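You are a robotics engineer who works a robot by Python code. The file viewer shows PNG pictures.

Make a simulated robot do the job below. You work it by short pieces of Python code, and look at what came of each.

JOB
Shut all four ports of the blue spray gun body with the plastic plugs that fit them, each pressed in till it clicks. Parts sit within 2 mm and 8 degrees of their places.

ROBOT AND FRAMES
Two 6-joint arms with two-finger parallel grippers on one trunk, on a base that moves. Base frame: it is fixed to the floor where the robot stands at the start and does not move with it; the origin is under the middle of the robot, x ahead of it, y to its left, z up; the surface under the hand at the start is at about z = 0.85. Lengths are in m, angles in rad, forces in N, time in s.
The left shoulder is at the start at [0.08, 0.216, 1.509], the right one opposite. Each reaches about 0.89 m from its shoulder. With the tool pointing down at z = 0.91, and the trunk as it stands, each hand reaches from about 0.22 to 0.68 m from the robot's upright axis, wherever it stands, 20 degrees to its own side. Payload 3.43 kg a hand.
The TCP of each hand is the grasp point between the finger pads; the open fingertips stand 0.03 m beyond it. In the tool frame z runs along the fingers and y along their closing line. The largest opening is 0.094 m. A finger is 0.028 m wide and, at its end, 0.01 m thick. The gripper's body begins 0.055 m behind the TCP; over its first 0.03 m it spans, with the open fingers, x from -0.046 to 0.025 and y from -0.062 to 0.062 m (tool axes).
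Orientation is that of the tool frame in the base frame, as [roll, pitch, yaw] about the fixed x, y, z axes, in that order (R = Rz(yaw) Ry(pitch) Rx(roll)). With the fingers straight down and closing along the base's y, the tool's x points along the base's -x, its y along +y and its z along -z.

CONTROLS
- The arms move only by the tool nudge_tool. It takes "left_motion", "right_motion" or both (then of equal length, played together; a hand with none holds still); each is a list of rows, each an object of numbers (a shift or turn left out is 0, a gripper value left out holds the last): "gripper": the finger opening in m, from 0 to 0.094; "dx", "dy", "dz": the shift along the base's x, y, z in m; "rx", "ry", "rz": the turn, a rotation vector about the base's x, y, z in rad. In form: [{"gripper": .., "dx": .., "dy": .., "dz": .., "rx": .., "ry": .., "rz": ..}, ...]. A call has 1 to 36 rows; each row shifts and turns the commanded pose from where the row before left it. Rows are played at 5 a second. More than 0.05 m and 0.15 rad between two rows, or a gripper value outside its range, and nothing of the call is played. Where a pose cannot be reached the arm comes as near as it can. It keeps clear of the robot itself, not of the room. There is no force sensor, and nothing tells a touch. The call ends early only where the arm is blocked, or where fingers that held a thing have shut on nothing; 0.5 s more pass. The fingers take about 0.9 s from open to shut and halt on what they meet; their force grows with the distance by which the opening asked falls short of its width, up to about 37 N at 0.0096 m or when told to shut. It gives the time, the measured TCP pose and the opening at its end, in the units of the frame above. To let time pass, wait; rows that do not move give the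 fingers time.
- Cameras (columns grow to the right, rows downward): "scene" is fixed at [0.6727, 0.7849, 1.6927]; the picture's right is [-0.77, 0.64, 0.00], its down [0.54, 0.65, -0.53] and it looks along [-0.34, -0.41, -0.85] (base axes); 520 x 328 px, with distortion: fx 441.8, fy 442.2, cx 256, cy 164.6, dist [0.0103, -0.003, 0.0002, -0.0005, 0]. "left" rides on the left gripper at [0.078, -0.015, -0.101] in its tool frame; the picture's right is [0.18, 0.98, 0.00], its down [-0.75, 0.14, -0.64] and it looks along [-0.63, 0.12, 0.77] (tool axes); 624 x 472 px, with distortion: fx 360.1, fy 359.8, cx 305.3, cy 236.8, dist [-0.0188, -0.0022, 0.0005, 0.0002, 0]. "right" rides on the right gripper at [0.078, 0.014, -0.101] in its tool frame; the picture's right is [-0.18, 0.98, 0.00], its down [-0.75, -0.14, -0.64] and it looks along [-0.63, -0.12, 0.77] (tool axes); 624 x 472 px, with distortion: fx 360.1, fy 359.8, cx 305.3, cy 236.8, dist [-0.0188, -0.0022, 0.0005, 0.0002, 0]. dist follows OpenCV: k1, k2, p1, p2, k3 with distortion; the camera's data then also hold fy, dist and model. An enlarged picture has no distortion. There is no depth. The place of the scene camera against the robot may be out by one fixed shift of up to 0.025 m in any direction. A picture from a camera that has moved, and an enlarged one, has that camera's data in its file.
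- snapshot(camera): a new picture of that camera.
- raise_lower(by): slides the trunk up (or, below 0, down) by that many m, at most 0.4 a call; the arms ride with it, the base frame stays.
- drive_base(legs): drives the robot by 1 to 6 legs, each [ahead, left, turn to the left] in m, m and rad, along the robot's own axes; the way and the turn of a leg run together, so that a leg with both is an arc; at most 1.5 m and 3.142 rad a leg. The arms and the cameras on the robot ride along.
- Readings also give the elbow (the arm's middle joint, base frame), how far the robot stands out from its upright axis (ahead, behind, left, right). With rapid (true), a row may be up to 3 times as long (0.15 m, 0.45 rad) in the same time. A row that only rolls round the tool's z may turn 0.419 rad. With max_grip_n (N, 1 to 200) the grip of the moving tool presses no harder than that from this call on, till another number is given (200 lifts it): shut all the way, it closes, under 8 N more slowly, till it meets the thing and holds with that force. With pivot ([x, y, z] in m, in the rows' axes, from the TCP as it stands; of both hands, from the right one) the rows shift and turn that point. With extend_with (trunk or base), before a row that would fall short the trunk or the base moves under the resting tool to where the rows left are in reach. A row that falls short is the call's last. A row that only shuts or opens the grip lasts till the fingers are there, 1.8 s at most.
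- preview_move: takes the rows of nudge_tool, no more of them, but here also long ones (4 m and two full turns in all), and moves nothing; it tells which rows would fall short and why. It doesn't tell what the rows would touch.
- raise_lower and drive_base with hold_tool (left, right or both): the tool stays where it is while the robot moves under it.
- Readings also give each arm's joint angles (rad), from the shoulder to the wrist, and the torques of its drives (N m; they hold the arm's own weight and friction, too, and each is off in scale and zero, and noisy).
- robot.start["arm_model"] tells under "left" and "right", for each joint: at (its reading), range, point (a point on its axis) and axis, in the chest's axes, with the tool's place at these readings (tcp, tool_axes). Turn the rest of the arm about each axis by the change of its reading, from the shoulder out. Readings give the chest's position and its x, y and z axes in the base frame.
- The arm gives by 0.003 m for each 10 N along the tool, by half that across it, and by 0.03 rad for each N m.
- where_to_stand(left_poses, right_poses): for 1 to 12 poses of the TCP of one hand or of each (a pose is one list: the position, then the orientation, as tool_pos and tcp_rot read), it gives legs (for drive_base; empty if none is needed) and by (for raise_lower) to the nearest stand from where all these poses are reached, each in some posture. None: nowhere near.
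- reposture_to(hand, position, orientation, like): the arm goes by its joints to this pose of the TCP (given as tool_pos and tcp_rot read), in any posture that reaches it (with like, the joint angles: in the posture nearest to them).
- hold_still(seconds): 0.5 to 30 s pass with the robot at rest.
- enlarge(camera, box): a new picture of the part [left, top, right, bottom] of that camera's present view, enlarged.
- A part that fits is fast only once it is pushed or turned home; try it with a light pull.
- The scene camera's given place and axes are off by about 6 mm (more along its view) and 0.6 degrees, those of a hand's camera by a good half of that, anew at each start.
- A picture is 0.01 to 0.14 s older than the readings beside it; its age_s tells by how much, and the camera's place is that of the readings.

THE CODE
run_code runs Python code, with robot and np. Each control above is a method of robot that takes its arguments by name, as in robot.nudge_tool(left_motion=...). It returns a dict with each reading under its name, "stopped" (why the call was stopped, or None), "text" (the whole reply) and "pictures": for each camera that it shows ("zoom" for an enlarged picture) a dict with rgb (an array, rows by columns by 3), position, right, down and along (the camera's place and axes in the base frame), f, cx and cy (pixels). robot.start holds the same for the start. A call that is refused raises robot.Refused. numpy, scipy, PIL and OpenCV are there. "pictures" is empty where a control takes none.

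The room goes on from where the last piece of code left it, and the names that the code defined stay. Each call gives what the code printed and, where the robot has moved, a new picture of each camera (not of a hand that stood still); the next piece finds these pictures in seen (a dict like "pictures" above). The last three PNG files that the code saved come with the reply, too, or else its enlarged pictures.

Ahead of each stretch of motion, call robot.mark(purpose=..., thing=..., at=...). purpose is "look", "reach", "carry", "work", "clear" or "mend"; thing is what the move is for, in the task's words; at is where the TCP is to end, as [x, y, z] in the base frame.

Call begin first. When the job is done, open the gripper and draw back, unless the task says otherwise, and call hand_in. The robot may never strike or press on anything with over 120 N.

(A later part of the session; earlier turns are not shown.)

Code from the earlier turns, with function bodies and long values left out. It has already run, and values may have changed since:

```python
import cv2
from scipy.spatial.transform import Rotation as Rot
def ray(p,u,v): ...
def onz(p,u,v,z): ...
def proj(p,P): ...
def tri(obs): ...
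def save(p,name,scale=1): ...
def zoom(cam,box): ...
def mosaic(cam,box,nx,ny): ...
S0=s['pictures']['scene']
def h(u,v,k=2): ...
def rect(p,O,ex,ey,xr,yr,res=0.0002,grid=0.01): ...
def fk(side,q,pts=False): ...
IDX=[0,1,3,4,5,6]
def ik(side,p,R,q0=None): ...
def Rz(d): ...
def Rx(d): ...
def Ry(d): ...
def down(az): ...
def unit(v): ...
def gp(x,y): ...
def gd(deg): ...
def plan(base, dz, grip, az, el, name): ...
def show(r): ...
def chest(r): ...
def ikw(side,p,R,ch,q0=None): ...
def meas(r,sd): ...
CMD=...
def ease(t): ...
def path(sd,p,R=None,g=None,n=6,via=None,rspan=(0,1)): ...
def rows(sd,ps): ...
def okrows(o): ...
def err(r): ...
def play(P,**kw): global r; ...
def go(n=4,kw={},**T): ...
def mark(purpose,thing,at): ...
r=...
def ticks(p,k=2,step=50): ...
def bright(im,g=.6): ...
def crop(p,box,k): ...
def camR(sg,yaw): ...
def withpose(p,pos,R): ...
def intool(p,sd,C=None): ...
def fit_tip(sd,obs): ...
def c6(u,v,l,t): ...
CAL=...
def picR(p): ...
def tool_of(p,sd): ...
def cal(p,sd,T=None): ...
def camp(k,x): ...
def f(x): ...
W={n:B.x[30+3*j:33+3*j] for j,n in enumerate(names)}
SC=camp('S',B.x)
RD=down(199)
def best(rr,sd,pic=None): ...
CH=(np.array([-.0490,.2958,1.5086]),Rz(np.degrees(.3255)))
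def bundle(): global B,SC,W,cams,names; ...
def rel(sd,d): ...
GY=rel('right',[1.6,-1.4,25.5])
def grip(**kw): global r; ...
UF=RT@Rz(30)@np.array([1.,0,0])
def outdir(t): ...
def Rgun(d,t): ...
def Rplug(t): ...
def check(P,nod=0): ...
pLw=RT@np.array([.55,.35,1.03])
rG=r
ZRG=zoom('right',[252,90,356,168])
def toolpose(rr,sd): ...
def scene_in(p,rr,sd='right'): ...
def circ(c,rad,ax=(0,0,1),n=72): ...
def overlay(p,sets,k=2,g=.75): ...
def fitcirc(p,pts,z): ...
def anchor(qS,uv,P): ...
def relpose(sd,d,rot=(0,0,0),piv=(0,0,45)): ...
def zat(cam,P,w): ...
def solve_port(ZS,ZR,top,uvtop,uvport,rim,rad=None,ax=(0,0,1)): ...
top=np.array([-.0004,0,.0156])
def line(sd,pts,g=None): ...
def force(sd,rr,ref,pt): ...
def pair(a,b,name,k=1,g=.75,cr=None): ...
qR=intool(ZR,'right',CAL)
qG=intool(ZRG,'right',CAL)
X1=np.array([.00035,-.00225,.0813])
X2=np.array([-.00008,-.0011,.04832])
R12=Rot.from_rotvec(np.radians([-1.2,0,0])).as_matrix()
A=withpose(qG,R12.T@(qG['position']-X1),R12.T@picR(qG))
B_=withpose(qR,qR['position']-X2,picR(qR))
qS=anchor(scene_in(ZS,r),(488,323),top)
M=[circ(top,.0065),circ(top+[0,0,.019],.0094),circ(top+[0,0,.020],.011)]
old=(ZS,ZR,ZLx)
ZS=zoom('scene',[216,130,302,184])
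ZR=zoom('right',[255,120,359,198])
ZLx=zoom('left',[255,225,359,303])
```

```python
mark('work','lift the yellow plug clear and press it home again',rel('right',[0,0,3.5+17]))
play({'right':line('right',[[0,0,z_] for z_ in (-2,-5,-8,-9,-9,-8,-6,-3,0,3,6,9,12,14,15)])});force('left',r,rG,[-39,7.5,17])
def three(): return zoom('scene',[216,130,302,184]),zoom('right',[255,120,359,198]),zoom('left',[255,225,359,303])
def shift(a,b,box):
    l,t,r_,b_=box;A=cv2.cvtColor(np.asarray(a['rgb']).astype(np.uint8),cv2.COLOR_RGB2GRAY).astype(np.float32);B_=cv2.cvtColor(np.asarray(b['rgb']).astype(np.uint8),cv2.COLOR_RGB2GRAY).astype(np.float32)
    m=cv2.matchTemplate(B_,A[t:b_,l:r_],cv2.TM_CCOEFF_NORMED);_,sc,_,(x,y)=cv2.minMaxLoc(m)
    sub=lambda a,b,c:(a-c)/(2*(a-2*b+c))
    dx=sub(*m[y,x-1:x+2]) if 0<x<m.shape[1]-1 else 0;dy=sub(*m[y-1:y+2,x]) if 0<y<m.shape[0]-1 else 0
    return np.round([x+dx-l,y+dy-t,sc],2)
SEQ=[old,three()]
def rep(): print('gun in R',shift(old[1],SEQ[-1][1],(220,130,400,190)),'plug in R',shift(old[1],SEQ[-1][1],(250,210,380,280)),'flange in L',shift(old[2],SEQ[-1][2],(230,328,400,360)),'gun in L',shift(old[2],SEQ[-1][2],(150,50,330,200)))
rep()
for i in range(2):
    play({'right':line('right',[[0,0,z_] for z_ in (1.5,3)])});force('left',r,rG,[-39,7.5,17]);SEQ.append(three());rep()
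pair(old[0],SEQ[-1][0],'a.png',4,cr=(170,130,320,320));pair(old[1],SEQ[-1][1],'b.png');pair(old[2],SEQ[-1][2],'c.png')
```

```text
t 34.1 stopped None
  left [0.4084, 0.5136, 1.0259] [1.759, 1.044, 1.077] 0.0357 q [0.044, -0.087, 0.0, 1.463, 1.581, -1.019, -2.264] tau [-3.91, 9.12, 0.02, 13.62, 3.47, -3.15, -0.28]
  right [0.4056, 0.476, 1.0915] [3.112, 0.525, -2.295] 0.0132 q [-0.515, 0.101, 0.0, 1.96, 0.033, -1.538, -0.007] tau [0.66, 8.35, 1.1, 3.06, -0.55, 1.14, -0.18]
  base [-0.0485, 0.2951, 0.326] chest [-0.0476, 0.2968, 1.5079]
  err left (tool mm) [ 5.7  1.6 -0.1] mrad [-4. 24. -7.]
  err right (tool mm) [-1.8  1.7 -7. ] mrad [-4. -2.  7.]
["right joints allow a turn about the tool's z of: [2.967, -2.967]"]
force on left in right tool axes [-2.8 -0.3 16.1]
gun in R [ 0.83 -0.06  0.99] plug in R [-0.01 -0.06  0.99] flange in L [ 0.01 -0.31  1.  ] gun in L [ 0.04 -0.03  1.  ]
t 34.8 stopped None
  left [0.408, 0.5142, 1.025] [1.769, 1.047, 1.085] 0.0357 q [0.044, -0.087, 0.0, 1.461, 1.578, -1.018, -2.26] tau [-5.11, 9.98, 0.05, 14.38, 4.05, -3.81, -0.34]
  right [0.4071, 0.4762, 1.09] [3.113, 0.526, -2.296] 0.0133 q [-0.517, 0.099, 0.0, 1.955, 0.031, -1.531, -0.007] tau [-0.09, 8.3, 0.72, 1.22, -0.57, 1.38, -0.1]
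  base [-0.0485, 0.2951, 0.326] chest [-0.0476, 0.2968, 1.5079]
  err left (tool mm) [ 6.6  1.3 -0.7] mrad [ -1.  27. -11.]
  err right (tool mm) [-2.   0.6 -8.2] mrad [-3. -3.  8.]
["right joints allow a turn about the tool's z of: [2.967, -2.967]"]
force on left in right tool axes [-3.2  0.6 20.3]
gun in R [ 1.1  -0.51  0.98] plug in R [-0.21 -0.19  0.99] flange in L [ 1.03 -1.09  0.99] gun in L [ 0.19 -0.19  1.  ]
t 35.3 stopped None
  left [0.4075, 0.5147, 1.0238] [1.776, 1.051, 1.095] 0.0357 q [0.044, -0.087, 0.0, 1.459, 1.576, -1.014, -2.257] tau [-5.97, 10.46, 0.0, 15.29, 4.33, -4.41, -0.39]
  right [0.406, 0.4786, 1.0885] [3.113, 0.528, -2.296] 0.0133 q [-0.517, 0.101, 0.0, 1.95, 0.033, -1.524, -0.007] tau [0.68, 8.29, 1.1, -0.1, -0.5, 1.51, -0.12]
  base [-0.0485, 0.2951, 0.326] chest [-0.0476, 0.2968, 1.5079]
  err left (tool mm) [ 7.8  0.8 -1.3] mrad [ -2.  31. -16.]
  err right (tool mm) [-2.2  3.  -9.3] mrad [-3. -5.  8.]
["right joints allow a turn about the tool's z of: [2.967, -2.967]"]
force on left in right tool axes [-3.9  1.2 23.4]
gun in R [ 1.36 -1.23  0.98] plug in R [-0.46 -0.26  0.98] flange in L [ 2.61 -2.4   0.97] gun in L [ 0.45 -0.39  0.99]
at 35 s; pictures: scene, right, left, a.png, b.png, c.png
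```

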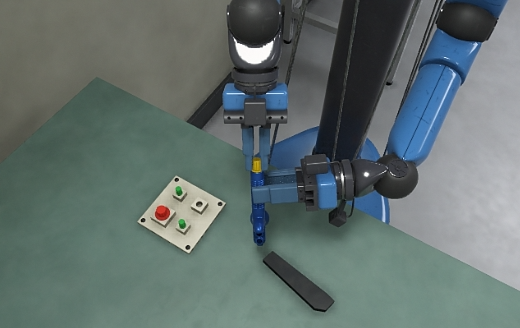

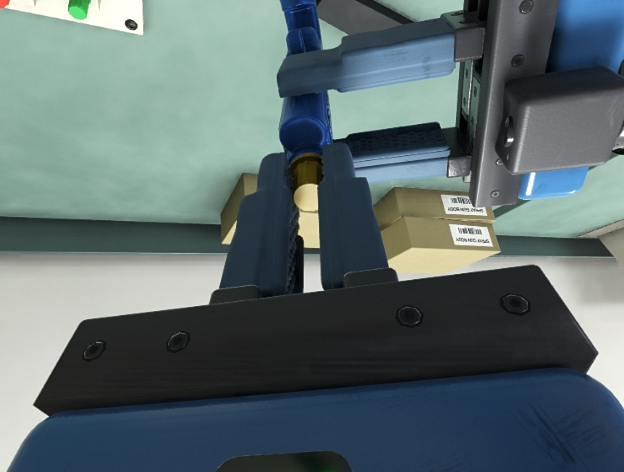

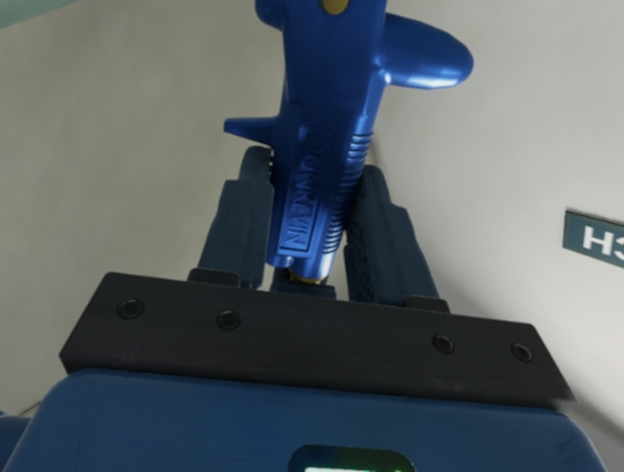

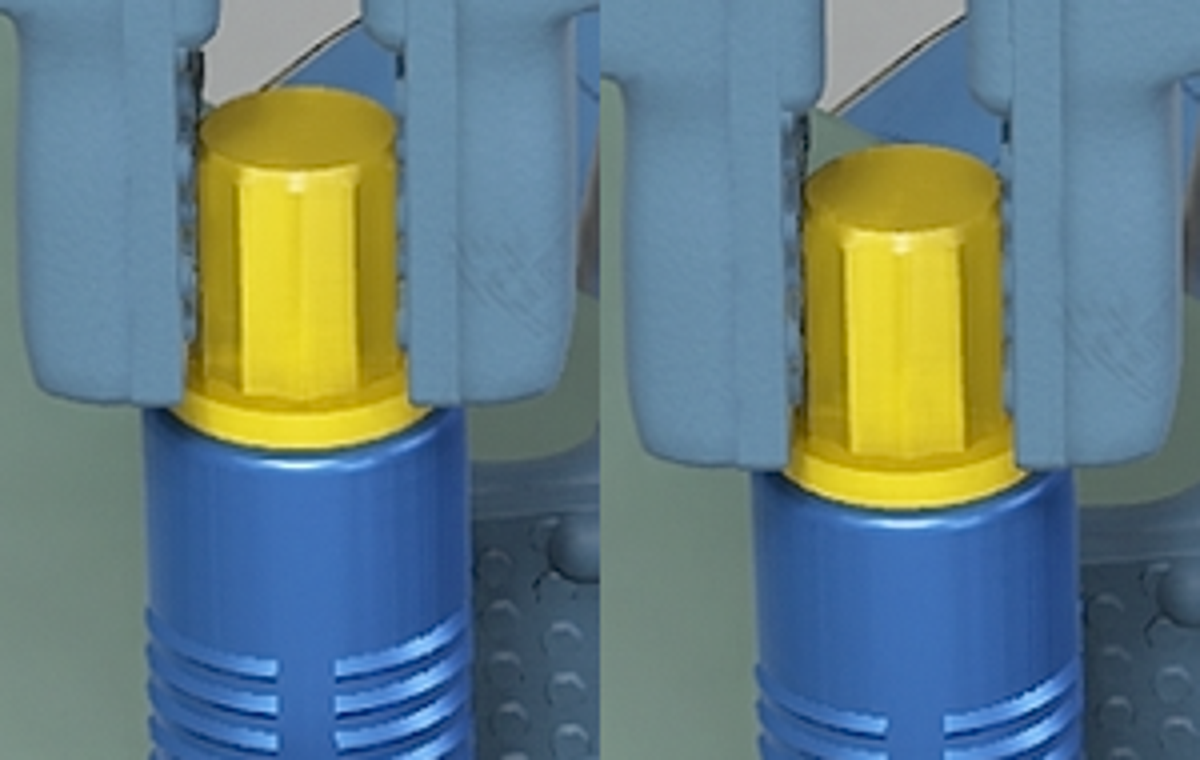

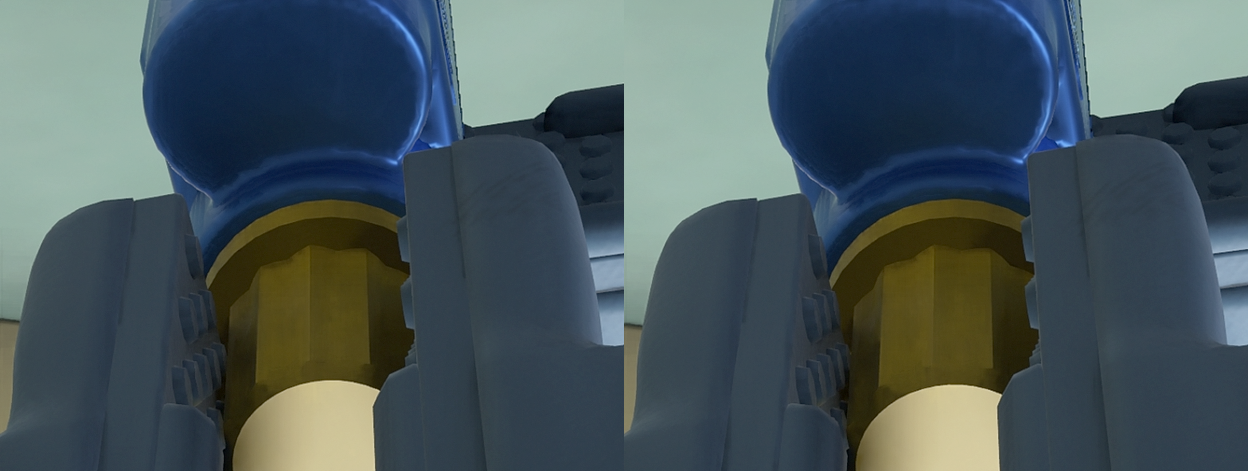

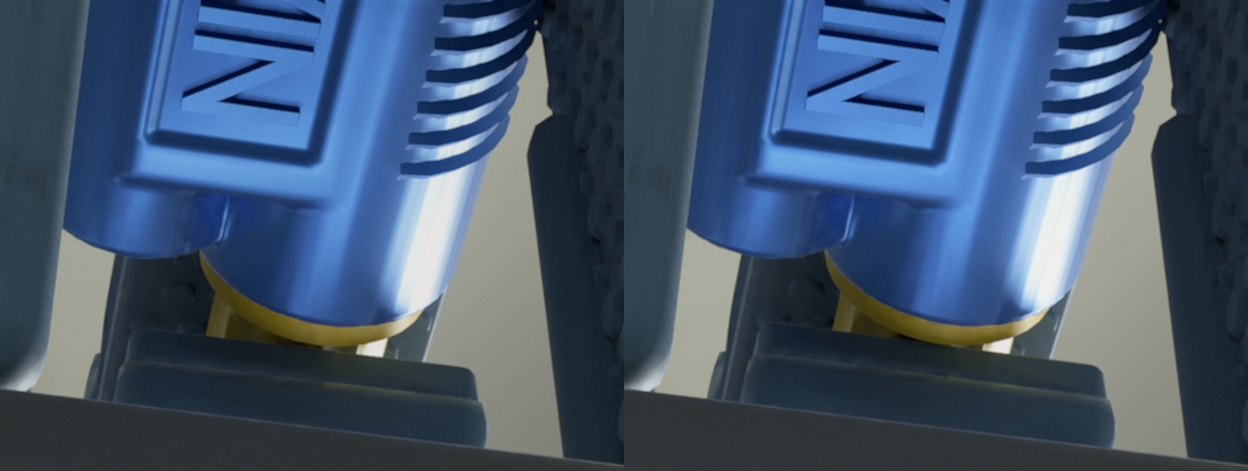

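```python
mark('work','light pull on the yellow plug',rel('right',[0,0,-21]))
play({'right':line('right',[[0,0,z_] for z_ in (-2,-6,-10,-14,-16.5,-18,-19.2)])});force('left',r,rG,[-39,7.5,17]);SEQ.append(three());rep()
if abs(shift(old[1],SEQ[-1][1],(220,130,400,190))[1])<4:
    play({'right':line('right',[[0,0,z_] for z_ in (-1,-2)])});force('left',r,rG,[-39,7.5,17]);SEQ.append(three());rep()
pair(old[0],SEQ[-1][0],'a.png',4,cr=(170,120,320,310));pair(old[1],SEQ[-1][1],'b.png');pair(old[2],SEQ[-1][2],'c.png')
```

```text
t 36.9 stopped None
  left [0.4056, 0.5107, 1.0311] [1.736, 1.04, 1.042] 0.0357 q [0.038, -0.091, 0.0, 1.475, 1.587, -1.028, -2.264] tau [1.67, 7.46, -0.2, 8.17, 1.18, 0.14, -0.19]
  right [0.4044, 0.4721, 1.0968] [3.118, 0.53, -2.293] 0.0132 q [-0.517, 0.094, 0.0, 1.983, 0.026, -1.546, -0.003] tau [0.73, 10.15, 0.88, 8.12, -0.69, 0.14, -0.14]
  base [-0.0485, 0.2951, 0.326] chest [-0.0476, 0.2968, 1.5079]
  err left (tool mm) [-0.8  0.7 -0.9] mrad [ 4.  7. -0.]
  err right (tool mm) [-1.2  0.1 -0.3] mrad [ 1. -7.  6.]
["right joints allow a turn about the tool's z of: [2.967, -2.967]"]
force on left in right tool axes [ 0.2 -3.1 -3.2]
gun in R [ 0.36 -1.55  0.98] plug in R [-0.64  0.02  0.98] flange in L [ 3.25 -2.06  0.96] gun in L [ 0.5  -0.39  0.99]
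t 37.5 stopped None
  left [0.4053, 0.5104, 1.0316] [1.733, 1.042, 1.036] 0.0357 q [0.038, -0.091, 0.0, 1.475, 1.588, -1.031, -2.265] tau [1.8, 6.94, -0.24, 7.37, 0.95, 0.5, -0.07]
  right [0.4053, 0.473, 1.0959] [3.116, 0.531, -2.297] 0.0132 q [-0.517, 0.093, 0.0, 1.986, 0.026, -1.55, -0.003] tau [0.31, 12.07, 1.33, 8.47, -0.5, 0.07, -0.09]
  base [-0.0485, 0.2951, 0.326] chest [-0.0476, 0.2968, 1.5079]
  err left (tool mm) [-1.4  0.6 -1. ] mrad [ 6.  4. -2.]
  err right (tool mm) [-1.8  0.   3.1] mrad [ 1. -8.  9.]
["right joints allow a turn about the tool's z of: [2.967, -2.967]"]
force on left in right tool axes [ 0.5 -2.6 -5.3]
gun in R [ 0.05 -1.48  0.98] plug in R [-0.84 -0.1   0.98] flange in L [ 3.11 -1.9   0.97] gun in L [ 0.49 -0.34  0.99]
at 37 s; pictures: scene, right, left, a.png, b.png, c.png
```

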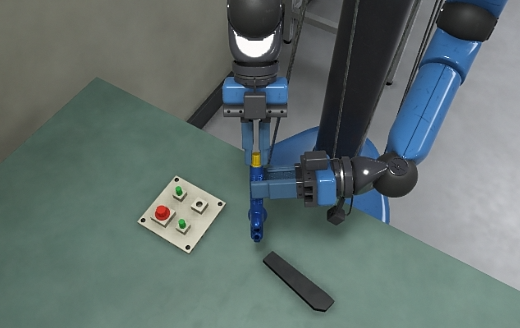

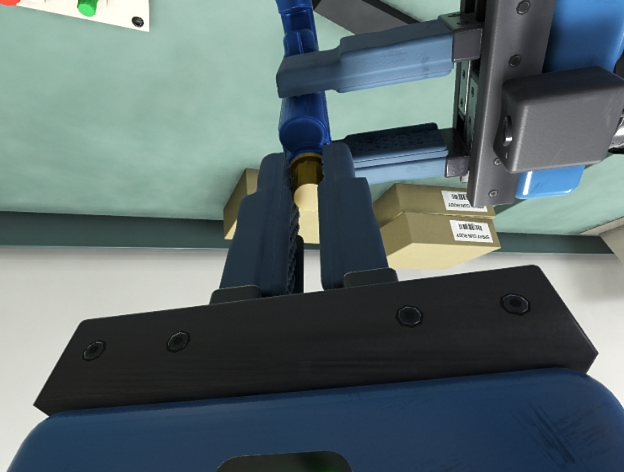

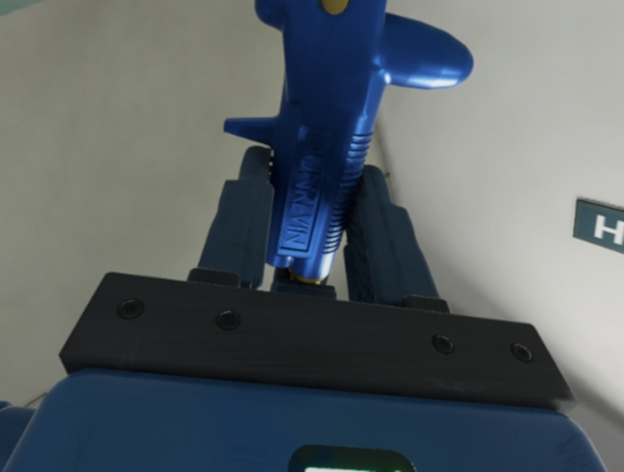

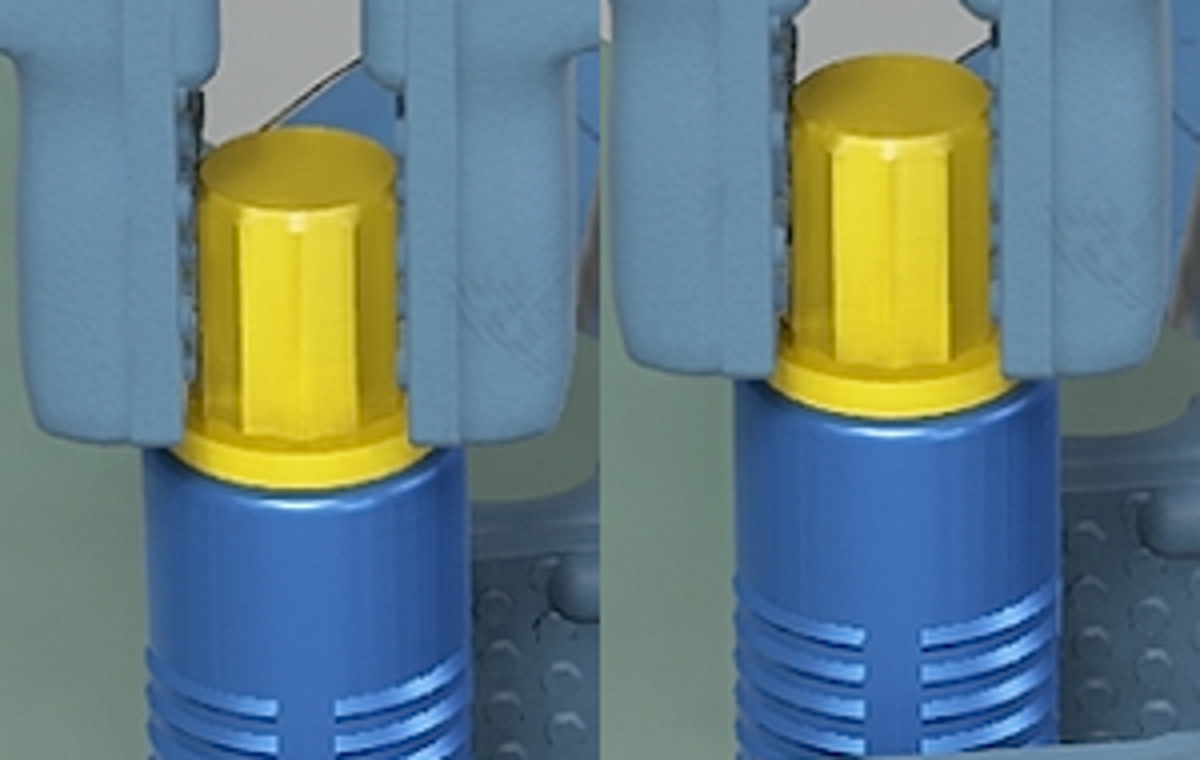

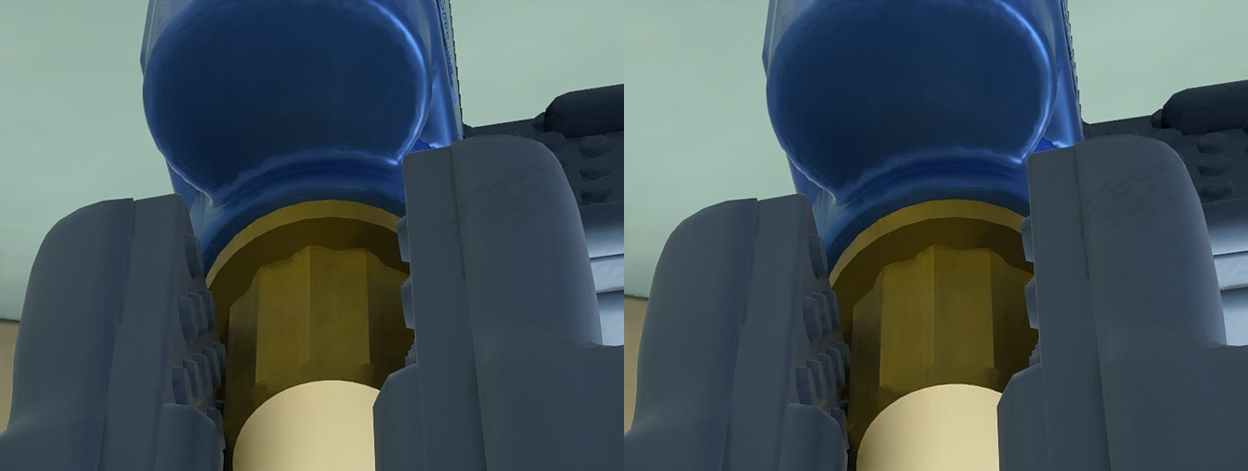

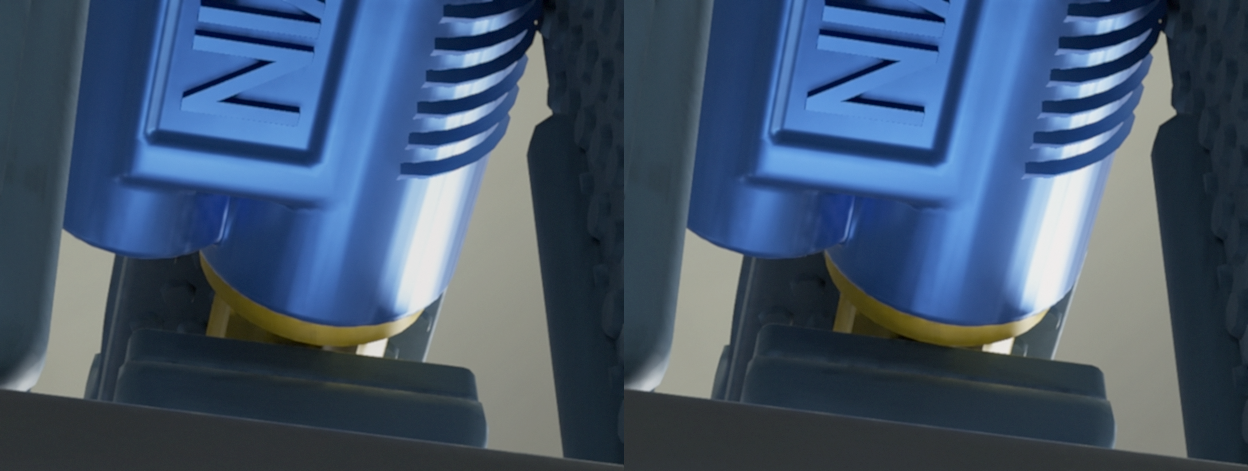

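```python
from scipy.spatial import cKDTree
def boxp(x,y,z,st=5):
    g=[np.linspace(a,b,int(abs(b-a)/st)+2) for a,b in(x,y,z)];return np.stack(np.meshgrid(*g),-1).reshape(-1,3)*1e-3
def handp(g,sg):
    w=g*500
    return np.vstack([boxp((-14,14),(s_*w,s_*(w+11)),(0,30),3) for s_ in(1,-1)]+[boxp((-16,16),(s_*w,s_*(w+16)),(-55,0)) for s_ in(1,-1)]+[boxp((-46,25),(-62,62),(-125,-55),8),boxp((-50,50),(-50,50),(-250,-125),12),boxp((62,105),(sg*15-18,sg*15+18),(-135,-90),8)])
NOD=4.4;RN=Ry(-NOD);GO=np.array([0,0,.0205])
GUN=np.vstack([boxp((-58,118),(-18,12),(-11,11),4),boxp((49,69),(0,46),(-8,8),3),boxp((20,30),(-38,0),(-4,4)),boxp((90,128),(-76,-36),(-18,18)),boxp((104,143),(-42,-8),(-8,8))])
GUNT=GO+GUN@RN.T
def clear(P):
    n=len(next(iter(P.values())));D=[];Z=[];g=max(CMD['right'][2],.012);A0=np.vstack([GUNT,handp(.036,-1)])
    tree=cKDTree(A0)
    for i in range(n):
        pl,Rl=(P['left'][i] if 'left' in P else CMD['left'])[:2];pr,Rr,g1=P['right'][i] if 'right' in P else CMD['right'];g=g1 or g
        Bp=(pr+handp(g,1)@Rr.T-pl)@Rl;D.append(tree.query(Bp)[0].min());Z.append((pl+A0@Rl.T)[:,2].min())
    print('dist',np.round(np.array(D)*1e3),'\nlow',np.round(Z,3))
def chain(sd,*segs):
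    keep=list(CMD[sd]);out=[]
    for f_ in segs:
        ps=f_();out+=ps;CMD[sd]=[ps[-1][0],ps[-1][1],keep[2]]
    CMD[sd]=keep;return out
def still(sd,n): return [(CMD[sd][0],CMD[sd][1],None)]*n
HEAD=(np.array([.1105,-.0735,0]),np.array([np.sin(np.radians(13)),-np.cos(np.radians(13)),0]))
t_h=18;RLh=Rgun(HEAD[1],t_h)@RN.T;pLh=pLw+UF*.06+[0,0,-.045]
porth=pLh+RLh@(GO+RN@HEAD[0]);print('port',porth,proj(withpose(S0,*SC),porth),ikw('right',porth+outdir(t_h)*.075,Rplug(t_h),CH))
off=GY-np.array([*W['y'][:2],W['y'][2]+.0156]);print(off)
def pick(n): return W[n]+off+[0,0,.0156]
P={'right':chain('right',lambda:line('right',[[0,0,-4],[0,0,-13],[0,0,-24]]),lambda:path('right',pick('r')+[0,0,.024],RD,n=18,via=[rel('right',[0,-30,-25]),pick('r')+[0,0,.17]])),
   'left':chain('left',lambda:still('left',3),lambda:path('left',pLh,RLh,n=18,via=[pLw+UF*.02,pLw+UF*.04]))}
print(check(P));clear(P)
```

```text
port [0.3834 0.4528 1.0485] [[258.6193 147.9581]] (array([-0.5385,  0.1192,  0.    ,  2.0965, -0.0029, -1.9018,  0.0075]), np.float64(1.6932691851330975e-14))
[-0.001  -0.0012 -0.0004]
right min [-0.52  0.09  0.    0.96 -0.   -1.82 -0.01] max [-0.16  0.5   0.    2.06  0.04 -1.46  0.15] end [-0.16  0.5   0.    0.96 -0.   -1.46  0.15] e 8.162932989667483e-08
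left min [ 0.04 -0.09  0.    0.86  1.57 -1.3  -2.28] max [ 0.15  0.24  0.    1.46  1.71 -1.04 -0.58] end [ 0.15  0.24  0.    0.86  1.71 -1.3  -0.58] e 5.0581702663361895e-09
low [0.886 0.886 0.886 0.886 0.885 0.883 0.883 0.884 0.887 0.892 0.9   0.909 0.92  0.929 0.933 0.935 0.933 0.931 0.931 0.932 0.934]
True
dist [  0.   1.  12.  13.  14.  16.  17.  19.  31.  51.  71.  89.  99. 108. 111. 105. 103.  96.  94.  94.  93.] 
low [0.879 0.879 0.879 0.88  0.88  0.879 0.88  0.883 0.885 0.888 0.893 0.9   0.908 0.917 0.927 0.93  0.928 0.928 0.924 0.922 0.921]
at 37 s; pictures: none, as the robot has not moved
```

```python
mark('clear','yellow plug',rel('right',[0,0,-30]))
grip(right=.038)
P={'right':chain('right',lambda:line('right',[[0,0,-5],[0,0,-16],[0,0,-30]]),lambda:path('right',pick('r')+[0,0,.024],RD,n=16,via=[rel('right',[0,-30,-25]),pick('r')+[0,0,.17]])[1:]),
   'left':chain('left',lambda:still('left',2),lambda:path('left',pLh,RLh,n=16,via=[pLw+UF*.02,pLw+UF*.04]))}
if check(P):
    mark('reach','red plug',pick('r'));play(P)
ZR=zoom('right',[245,95,365,185]);save(bright(ZR['rgb'],.8),'b.png',2)
ZSH=zoom('scene',[216,120,302,174]);save(bright(ZSH['rgb'],.8),'a.png',2)
ZLH=zoom('left',[170,0,500,310]);save(rect(intool(ZLH,'left',CAL),[0,0,.020],[1,0,0],[0,-1,0],(-.05,.08),(-.05,.045),res=.00011),'c.png')
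```

```text
t 38.2 stopped None
  left [0.4069, 0.5109, 1.032] [1.73, 1.041, 1.038] 0.0357 q [0.044, -0.089, 0.0, 1.468, 1.592, -1.033, -2.271] tau [-0.18, 8.09, 0.08, 8.95, 1.56, -0.27, -0.1]
  right [0.4032, 0.4722, 1.0972] [3.116, 0.531, -2.297] 0.0384 q [-0.517, 0.091, 0.0, 1.995, 0.026, -1.555, -0.003] tau [-0.08, 10.77, 1.37, 6.36, -0.17, 0.35, -0.08]
  base [-0.0485, 0.2951, 0.326] chest [-0.0477, 0.2968, 1.5079]
  err left (tool mm) [-1.1  2.1 -0.1] mrad [ 1.  5. -1.]
  err right (tool mm) [-0.8  1.1  1. ] mrad [ 1. -8.  9.]
right min [-0.52  0.09  0.    0.96 -0.   -1.83 -0.01] max [-0.16  0.5   0.    2.08  0.04 -1.46  0.15] end [-0.16  0.5   0.    0.96 -0.   -1.46  0.15] e 3.9297601539571675e-09
left min [ 0.04 -0.09  0.    0.86  1.57 -1.3  -2.28] max [ 0.15  0.24  0.    1.46  1.71 -1.04 -0.58] end [ 0.15  0.24  0.    0.86  1.71 -1.3  -0.58] e 2.0197641663593812e-08
low [0.886 0.886 0.886 0.885 0.883 0.883 0.885 0.891 0.899 0.909 0.921 0.93  0.934 0.934 0.932 0.931 0.932 0.934]
at 38 s; pictures: scene, right, b.png, a.png, c.png
```

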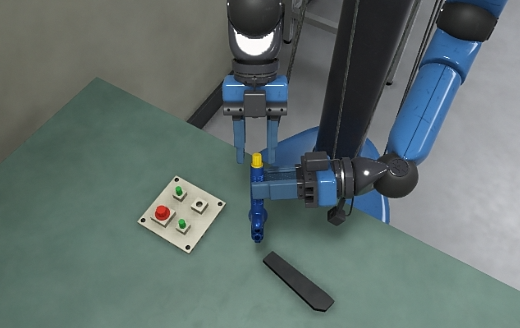

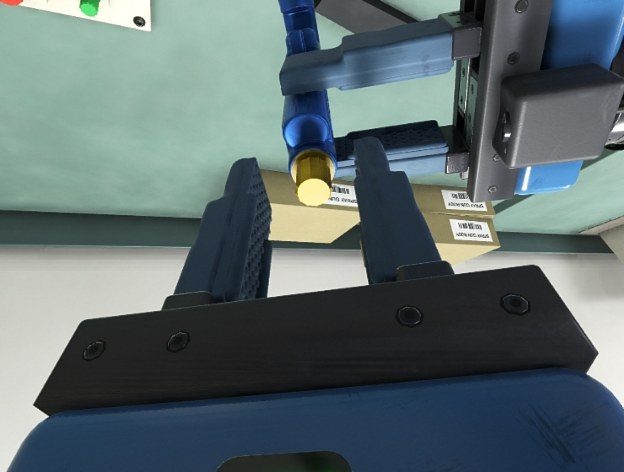

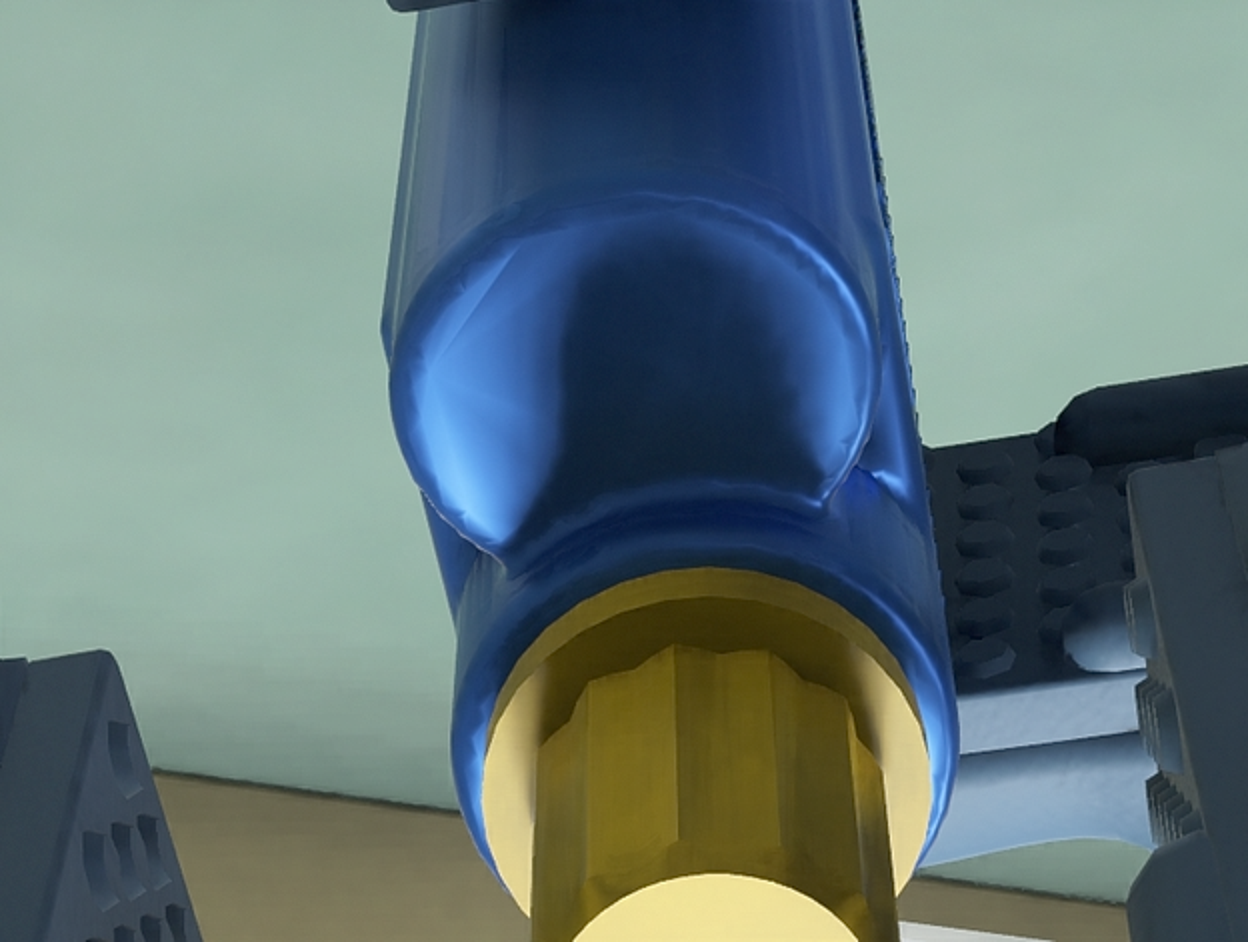

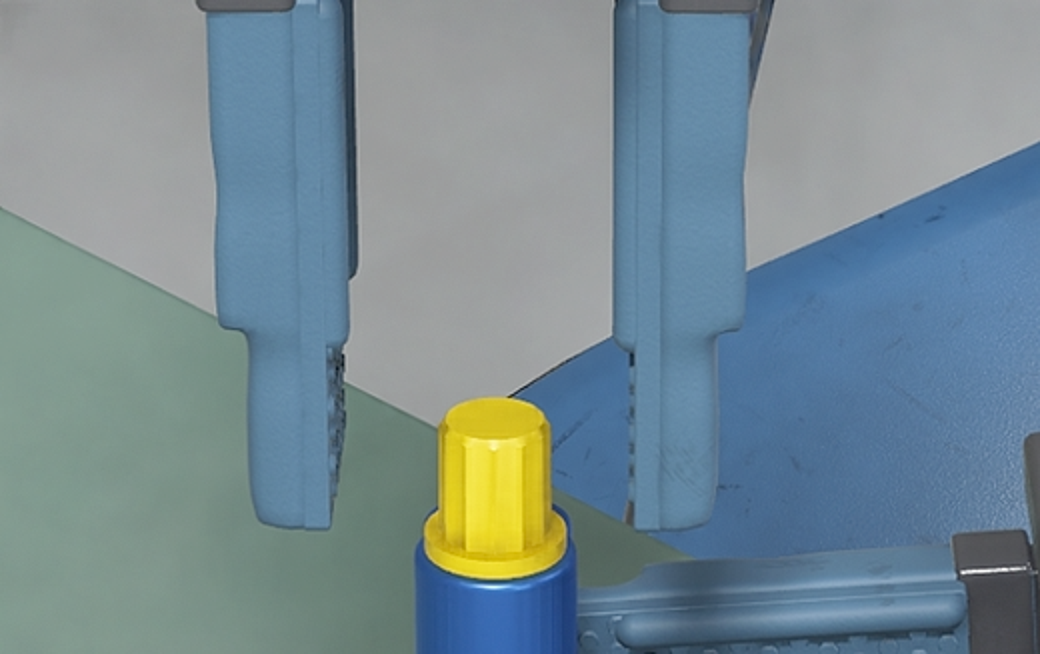

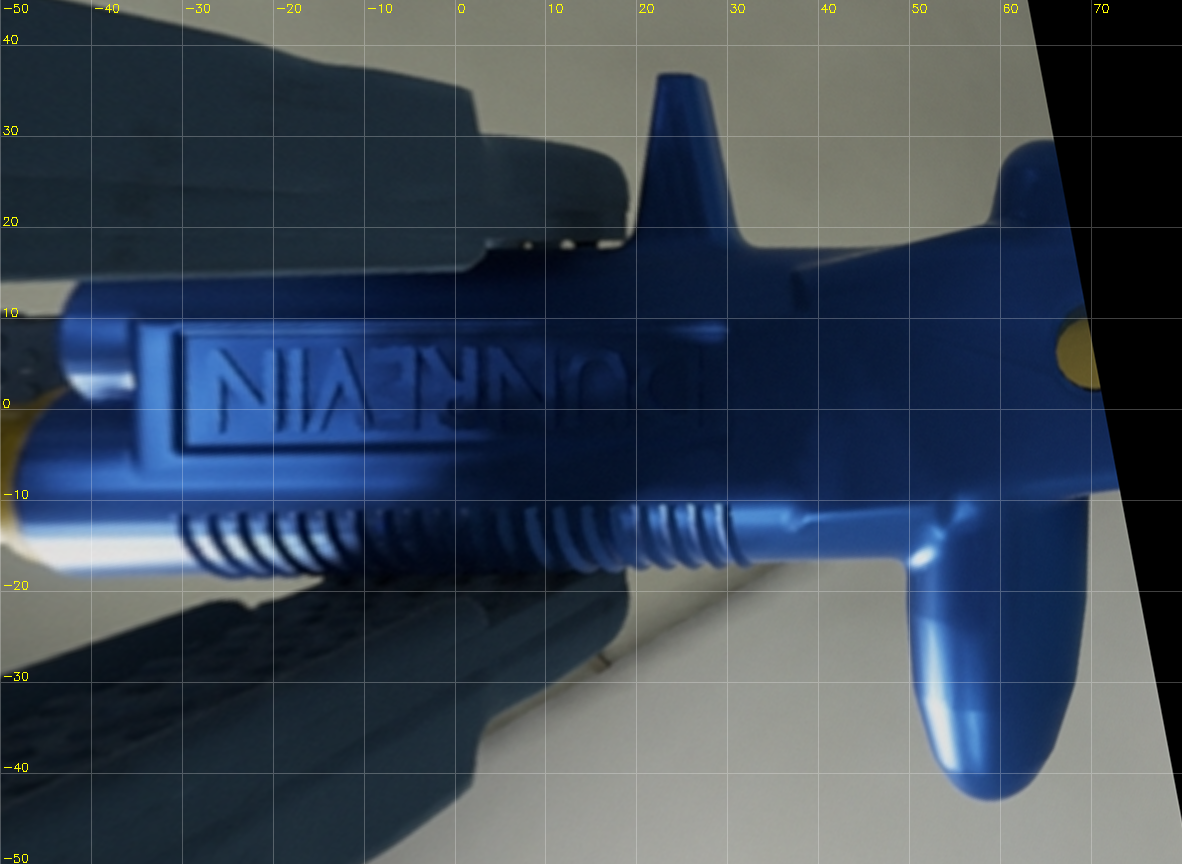

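```python
def auto(make,n=12):
    while True:
        P=make(n)
        if all(okrows(rows(sd,ps)) for sd,ps in P.items()):print('n',n);return P
        n+=1
P=auto(lambda n:{'right':chain('right',lambda:line('right',[[0,0,-5],[0,0,-16],[0,0,-30]]),lambda:path('right',pick('r')+[0,0,.024],RD,n=n,via=[rel('right',[0,-30,-25]),pick('r')+[0,0,.17]])[1:]),
   'left':chain('left',lambda:still('left',2),lambda:path('left',pLh,RLh,n=n,via=[pLw+UF*.02,pLw+UF*.04]))})
if check(P):
    mark('reach','red plug',pick('r'));play(P)
rH=r
ZRH=zoom('right',[245,95,365,185]);save(bright(ZRH['rgb'],.8),'b.png',2)
ZSH=zoom('scene',[216,120,302,174]);save(bright(ZSH['rgb'],.8),'a.png',2)
ZLH=zoom('left',[170,0,500,310]);save(rect(intool(ZLH,'left',CAL),[0,0,.020],[1,0,0],[0,-1,0],(-.05,.08),(-.05,.045),res=.00011),'c.png')
```

```text
n 17
right min [-0.52  0.09  0.    0.96 -0.   -1.83 -0.01] max [-0.16  0.5   0.    2.08  0.04 -1.46  0.15] end [-0.16  0.5   0.    0.96 -0.   -1.46  0.15] e 3.0303006158453725e-09
left min [ 0.04 -0.09  0.    0.86  1.57 -1.3  -2.28] max [ 0.15  0.24  0.    1.46  1.71 -1.04 -0.58] end [ 0.15  0.24  0.    0.86  1.71 -1.3  -0.58] e 1.5984061106832804e-08
low [0.886 0.886 0.886 0.885 0.883 0.883 0.884 0.889 0.895 0.904 0.914 0.926 0.931 0.935 0.933 0.932 0.931 0.932 0.934]
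t 42.5 stopped None
  left [0.4463, 0.5557, 0.9851] [-1.58, 0.087, -2.37] 0.0357 q [0.145, 0.237, 0.0, 0.864, 1.702, -1.299, -0.571] tau [-0.36, 11.99, -0.2, 7.83, 1.7, -0.92, 0.21]
  right [0.5531, 0.3581, 0.931] [3.137, 0.001, -2.815] 0.0384 q [-0.155, 0.494, 0.0, 0.969, 0.003, -1.461, 0.152] tau [-0.55, 16.96, 1.44, 7.11, -0.12, -0.1, -0.11]
  base [-0.0485, 0.2952, 0.326] chest [-0.0493, 0.2965, 1.508]
  err left (tool mm) [-0.9 -0.   0.3] mrad [-2.  7.  0.]
  err right (tool mm) [-0.   0.5 -0.7] mrad [-5. -1.  5.]
["left joints allow a turn about the tool's z of: [2.443, -3.491]", "right joints allow a turn about the tool's z of: [2.793, -3.142]"]
at 42 s; pictures: scene, right, left, b.png, a.png, c.png
```

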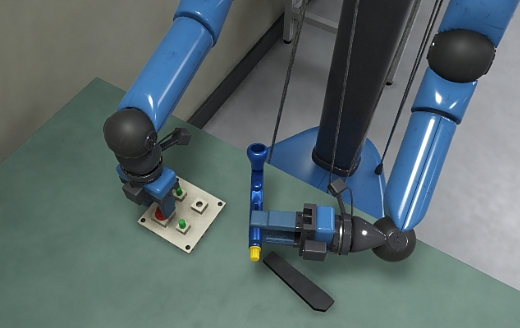

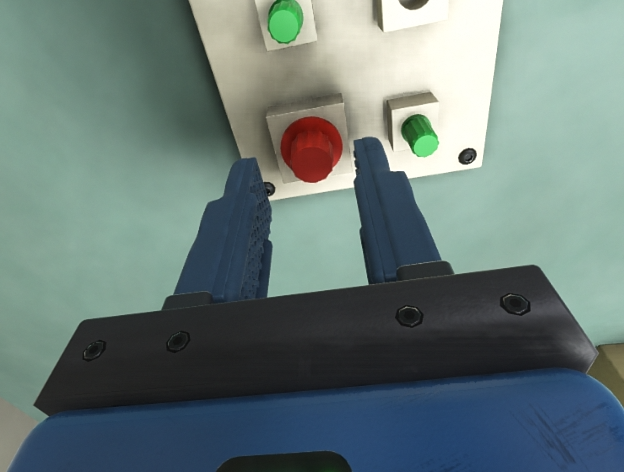

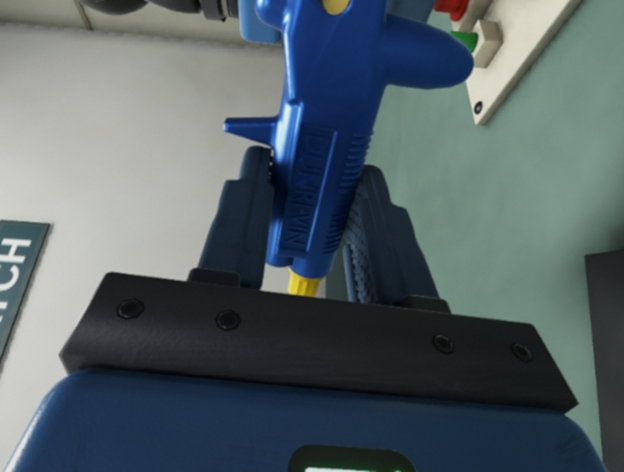

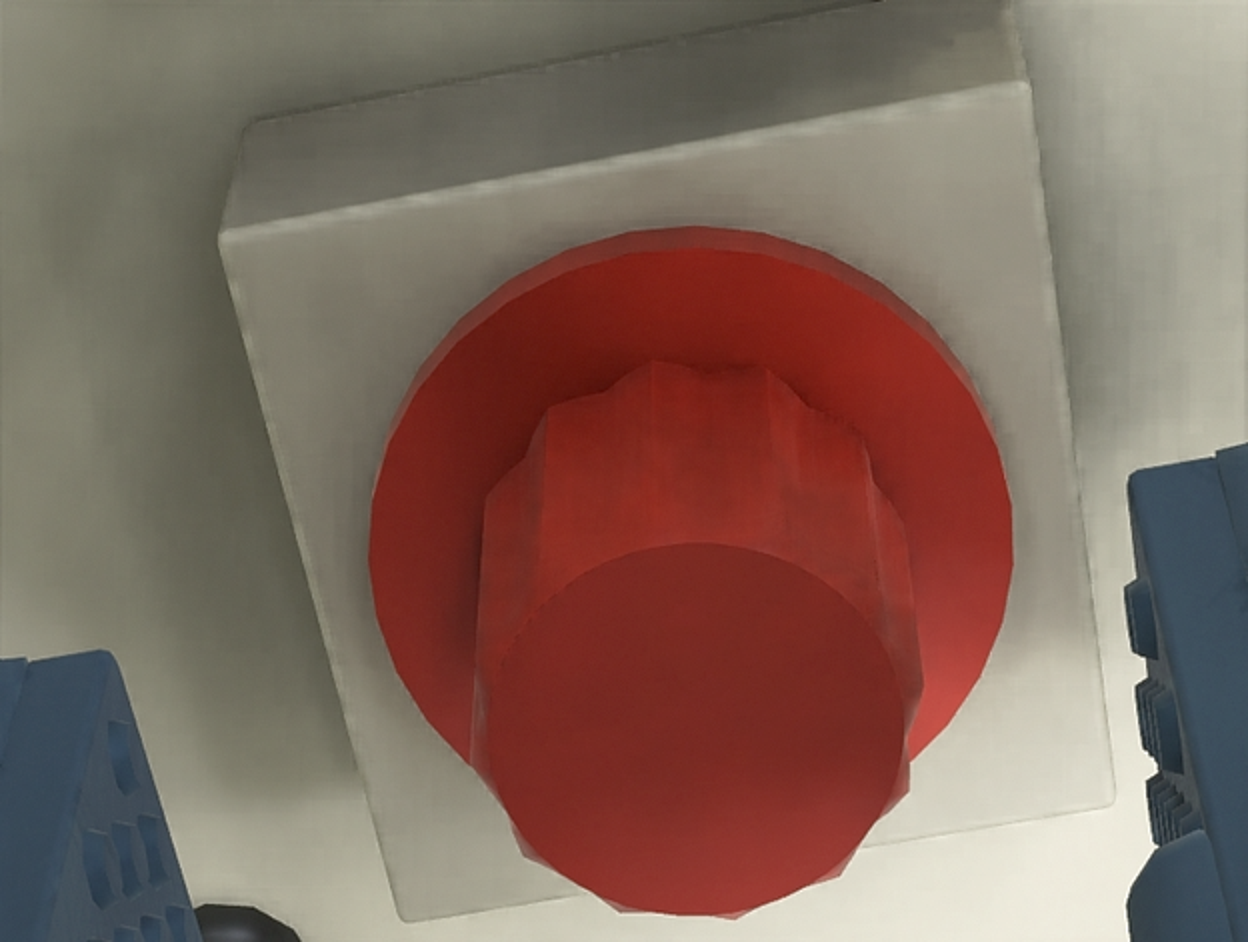

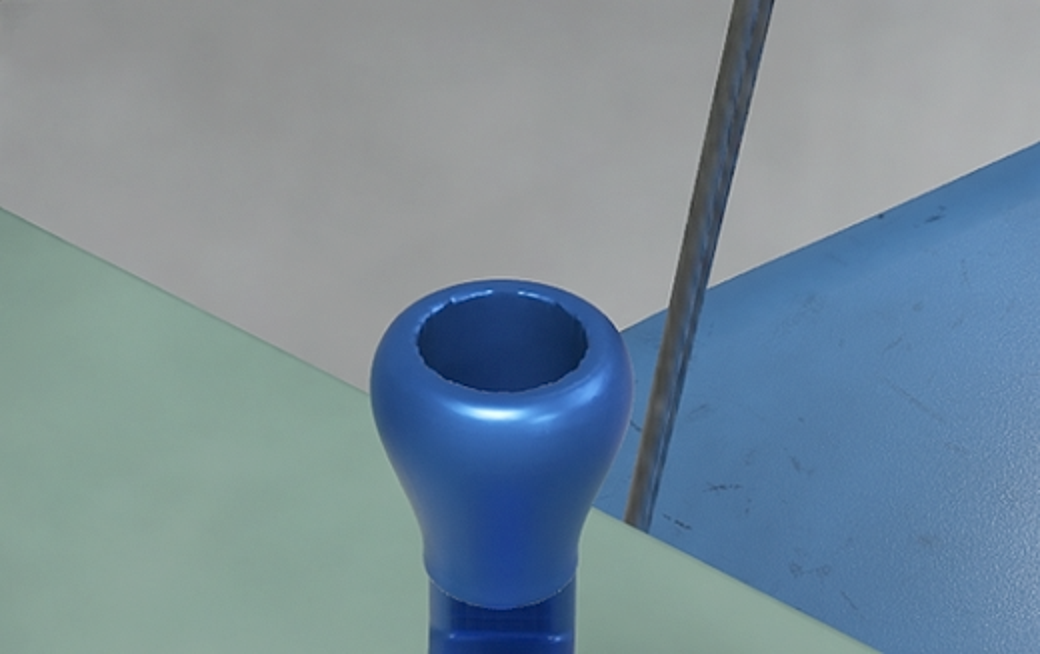

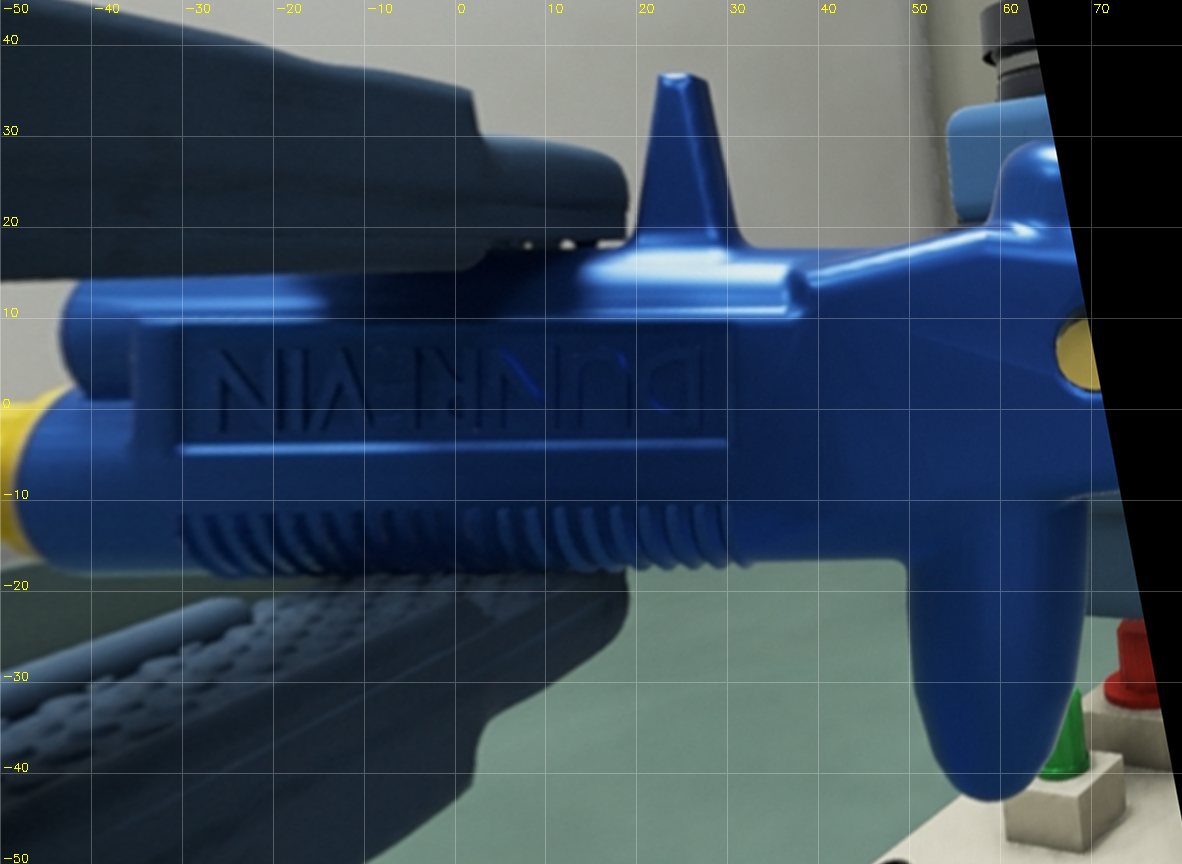

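```python
qR=intool(ZRH,'right',CAL);qF=intool(seen['right'],'right',CAL)
def tray_tool(obs):
    R=toolpose(r,'right')[1];A=np.zeros((3,3));b=np.zeros(3)
    for n,p,u,v in obs:
        o,d=ray(p,u,v);M=np.eye(3)-np.outer(R@d,R@d);A+=M;b+=M@(W[n]-R@o)
    t=np.linalg.solve(A,b);print('tool by tray',t,'fk',toolpose(r,'right')[0]);return t,R
t,R=tray_tool([('r',qR,*h(695,731)),('g1',qF,284,27),('g2',qF,425.5,144),('s3',qF,469,157)])
zt=(R.T@(W['r']-t))[2]
c,rad,e=fitcirc(qR,[(485,735),(905,722),(698,542),(695,916),(540,606),(850,600),(845,860),(545,862)],zt);print(c,rad,e)
print(fitcirc(qR,[(369,560),(1013,540),(690,249),(460,333),(915,331),(420,708),(950,725)],zt+.017))
d=(c-[0,0,.0156])*1e3;print(d)
if np.abs(d[:2]).max()<3 and 21<d[2]<28:
    GRd=rel('right',d);mark('reach','red plug',GRd);go(n=4,right=dict(p=GRd,g=.032));grip(right=0.)
ZRI=zoom('right',[250,130,370,220]);save(bright(ZRI['rgb'],.7),'b.png',2)
```

```text
tool by tray [0.5543 0.3577 0.9329] fk [0.5534 0.3562 0.9307]
[-0.0008  0.001   0.0418] 0.009121872508596689 4.655386594601234e-05
(array([-0.001 ,  0.001 ,  0.0588]), np.float64(0.015165534935784642), np.float64(0.00020992531714689698))
[-0.8484  1.0028 26.1936]
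t 43.6 stopped None
  left [0.4461, 0.5555, 0.9852] [-1.58, 0.088, -2.37] 0.0357 q [0.145, 0.237, 0.0, 0.864, 1.702, -1.299, -0.572] tau [0.05, 12.65, -0.05, 7.1, 1.7, -0.95, 0.25]
  right [0.5538, 0.3591, 0.9052] [3.137, -0.001, -2.815] 0.0325 q [-0.159, 0.531, 0.0, 0.822, 0.003, -1.351, 0.155] tau [-0.03, 17.11, 1.66, 6.71, -0.16, -0.11, -0.12]
  base [-0.0485, 0.2951, 0.326] chest [-0.0495, 0.2965, 1.508]
  err left (tool mm) [-0.6 -0.1  0.3] mrad [-2.  6.  1.]
  err right (tool mm) [-0.2  0.2 -1. ] mrad [-5.  1.  5.]
["right joints allow a turn about the tool's z of: [2.793, -3.142]"]
t 44.6 stopped None
  left [0.446, 0.5554, 0.9853] [-1.58, 0.088, -2.37] 0.0357 q [0.145, 0.237, 0.0, 0.864, 1.702, -1.299, -0.572] tau [-0.17, 12.46, -0.29, 7.04, 1.66, -0.93, 0.22]
  right [0.5547, 0.3596, 0.9051] [3.137, 0.001, -2.815] 0.0184 q [-0.157, 0.532, 0.0, 0.82, 0.002, -1.351, 0.155] tau [-0.24, 15.68, 1.19, 6.28, -0.24, -0.22, -0.04]
  base [-0.0485, 0.2951, 0.326] chest [-0.0497, 0.2963, 1.508]
  err left (tool mm) [-0.5 -0.3  0.3] mrad [-2.  6.  1.]
  err right (tool mm) [-1.2  0.4 -0.9] mrad [-5. -1.  5.]
at 45 s; pictures: scene, right, b.png
```

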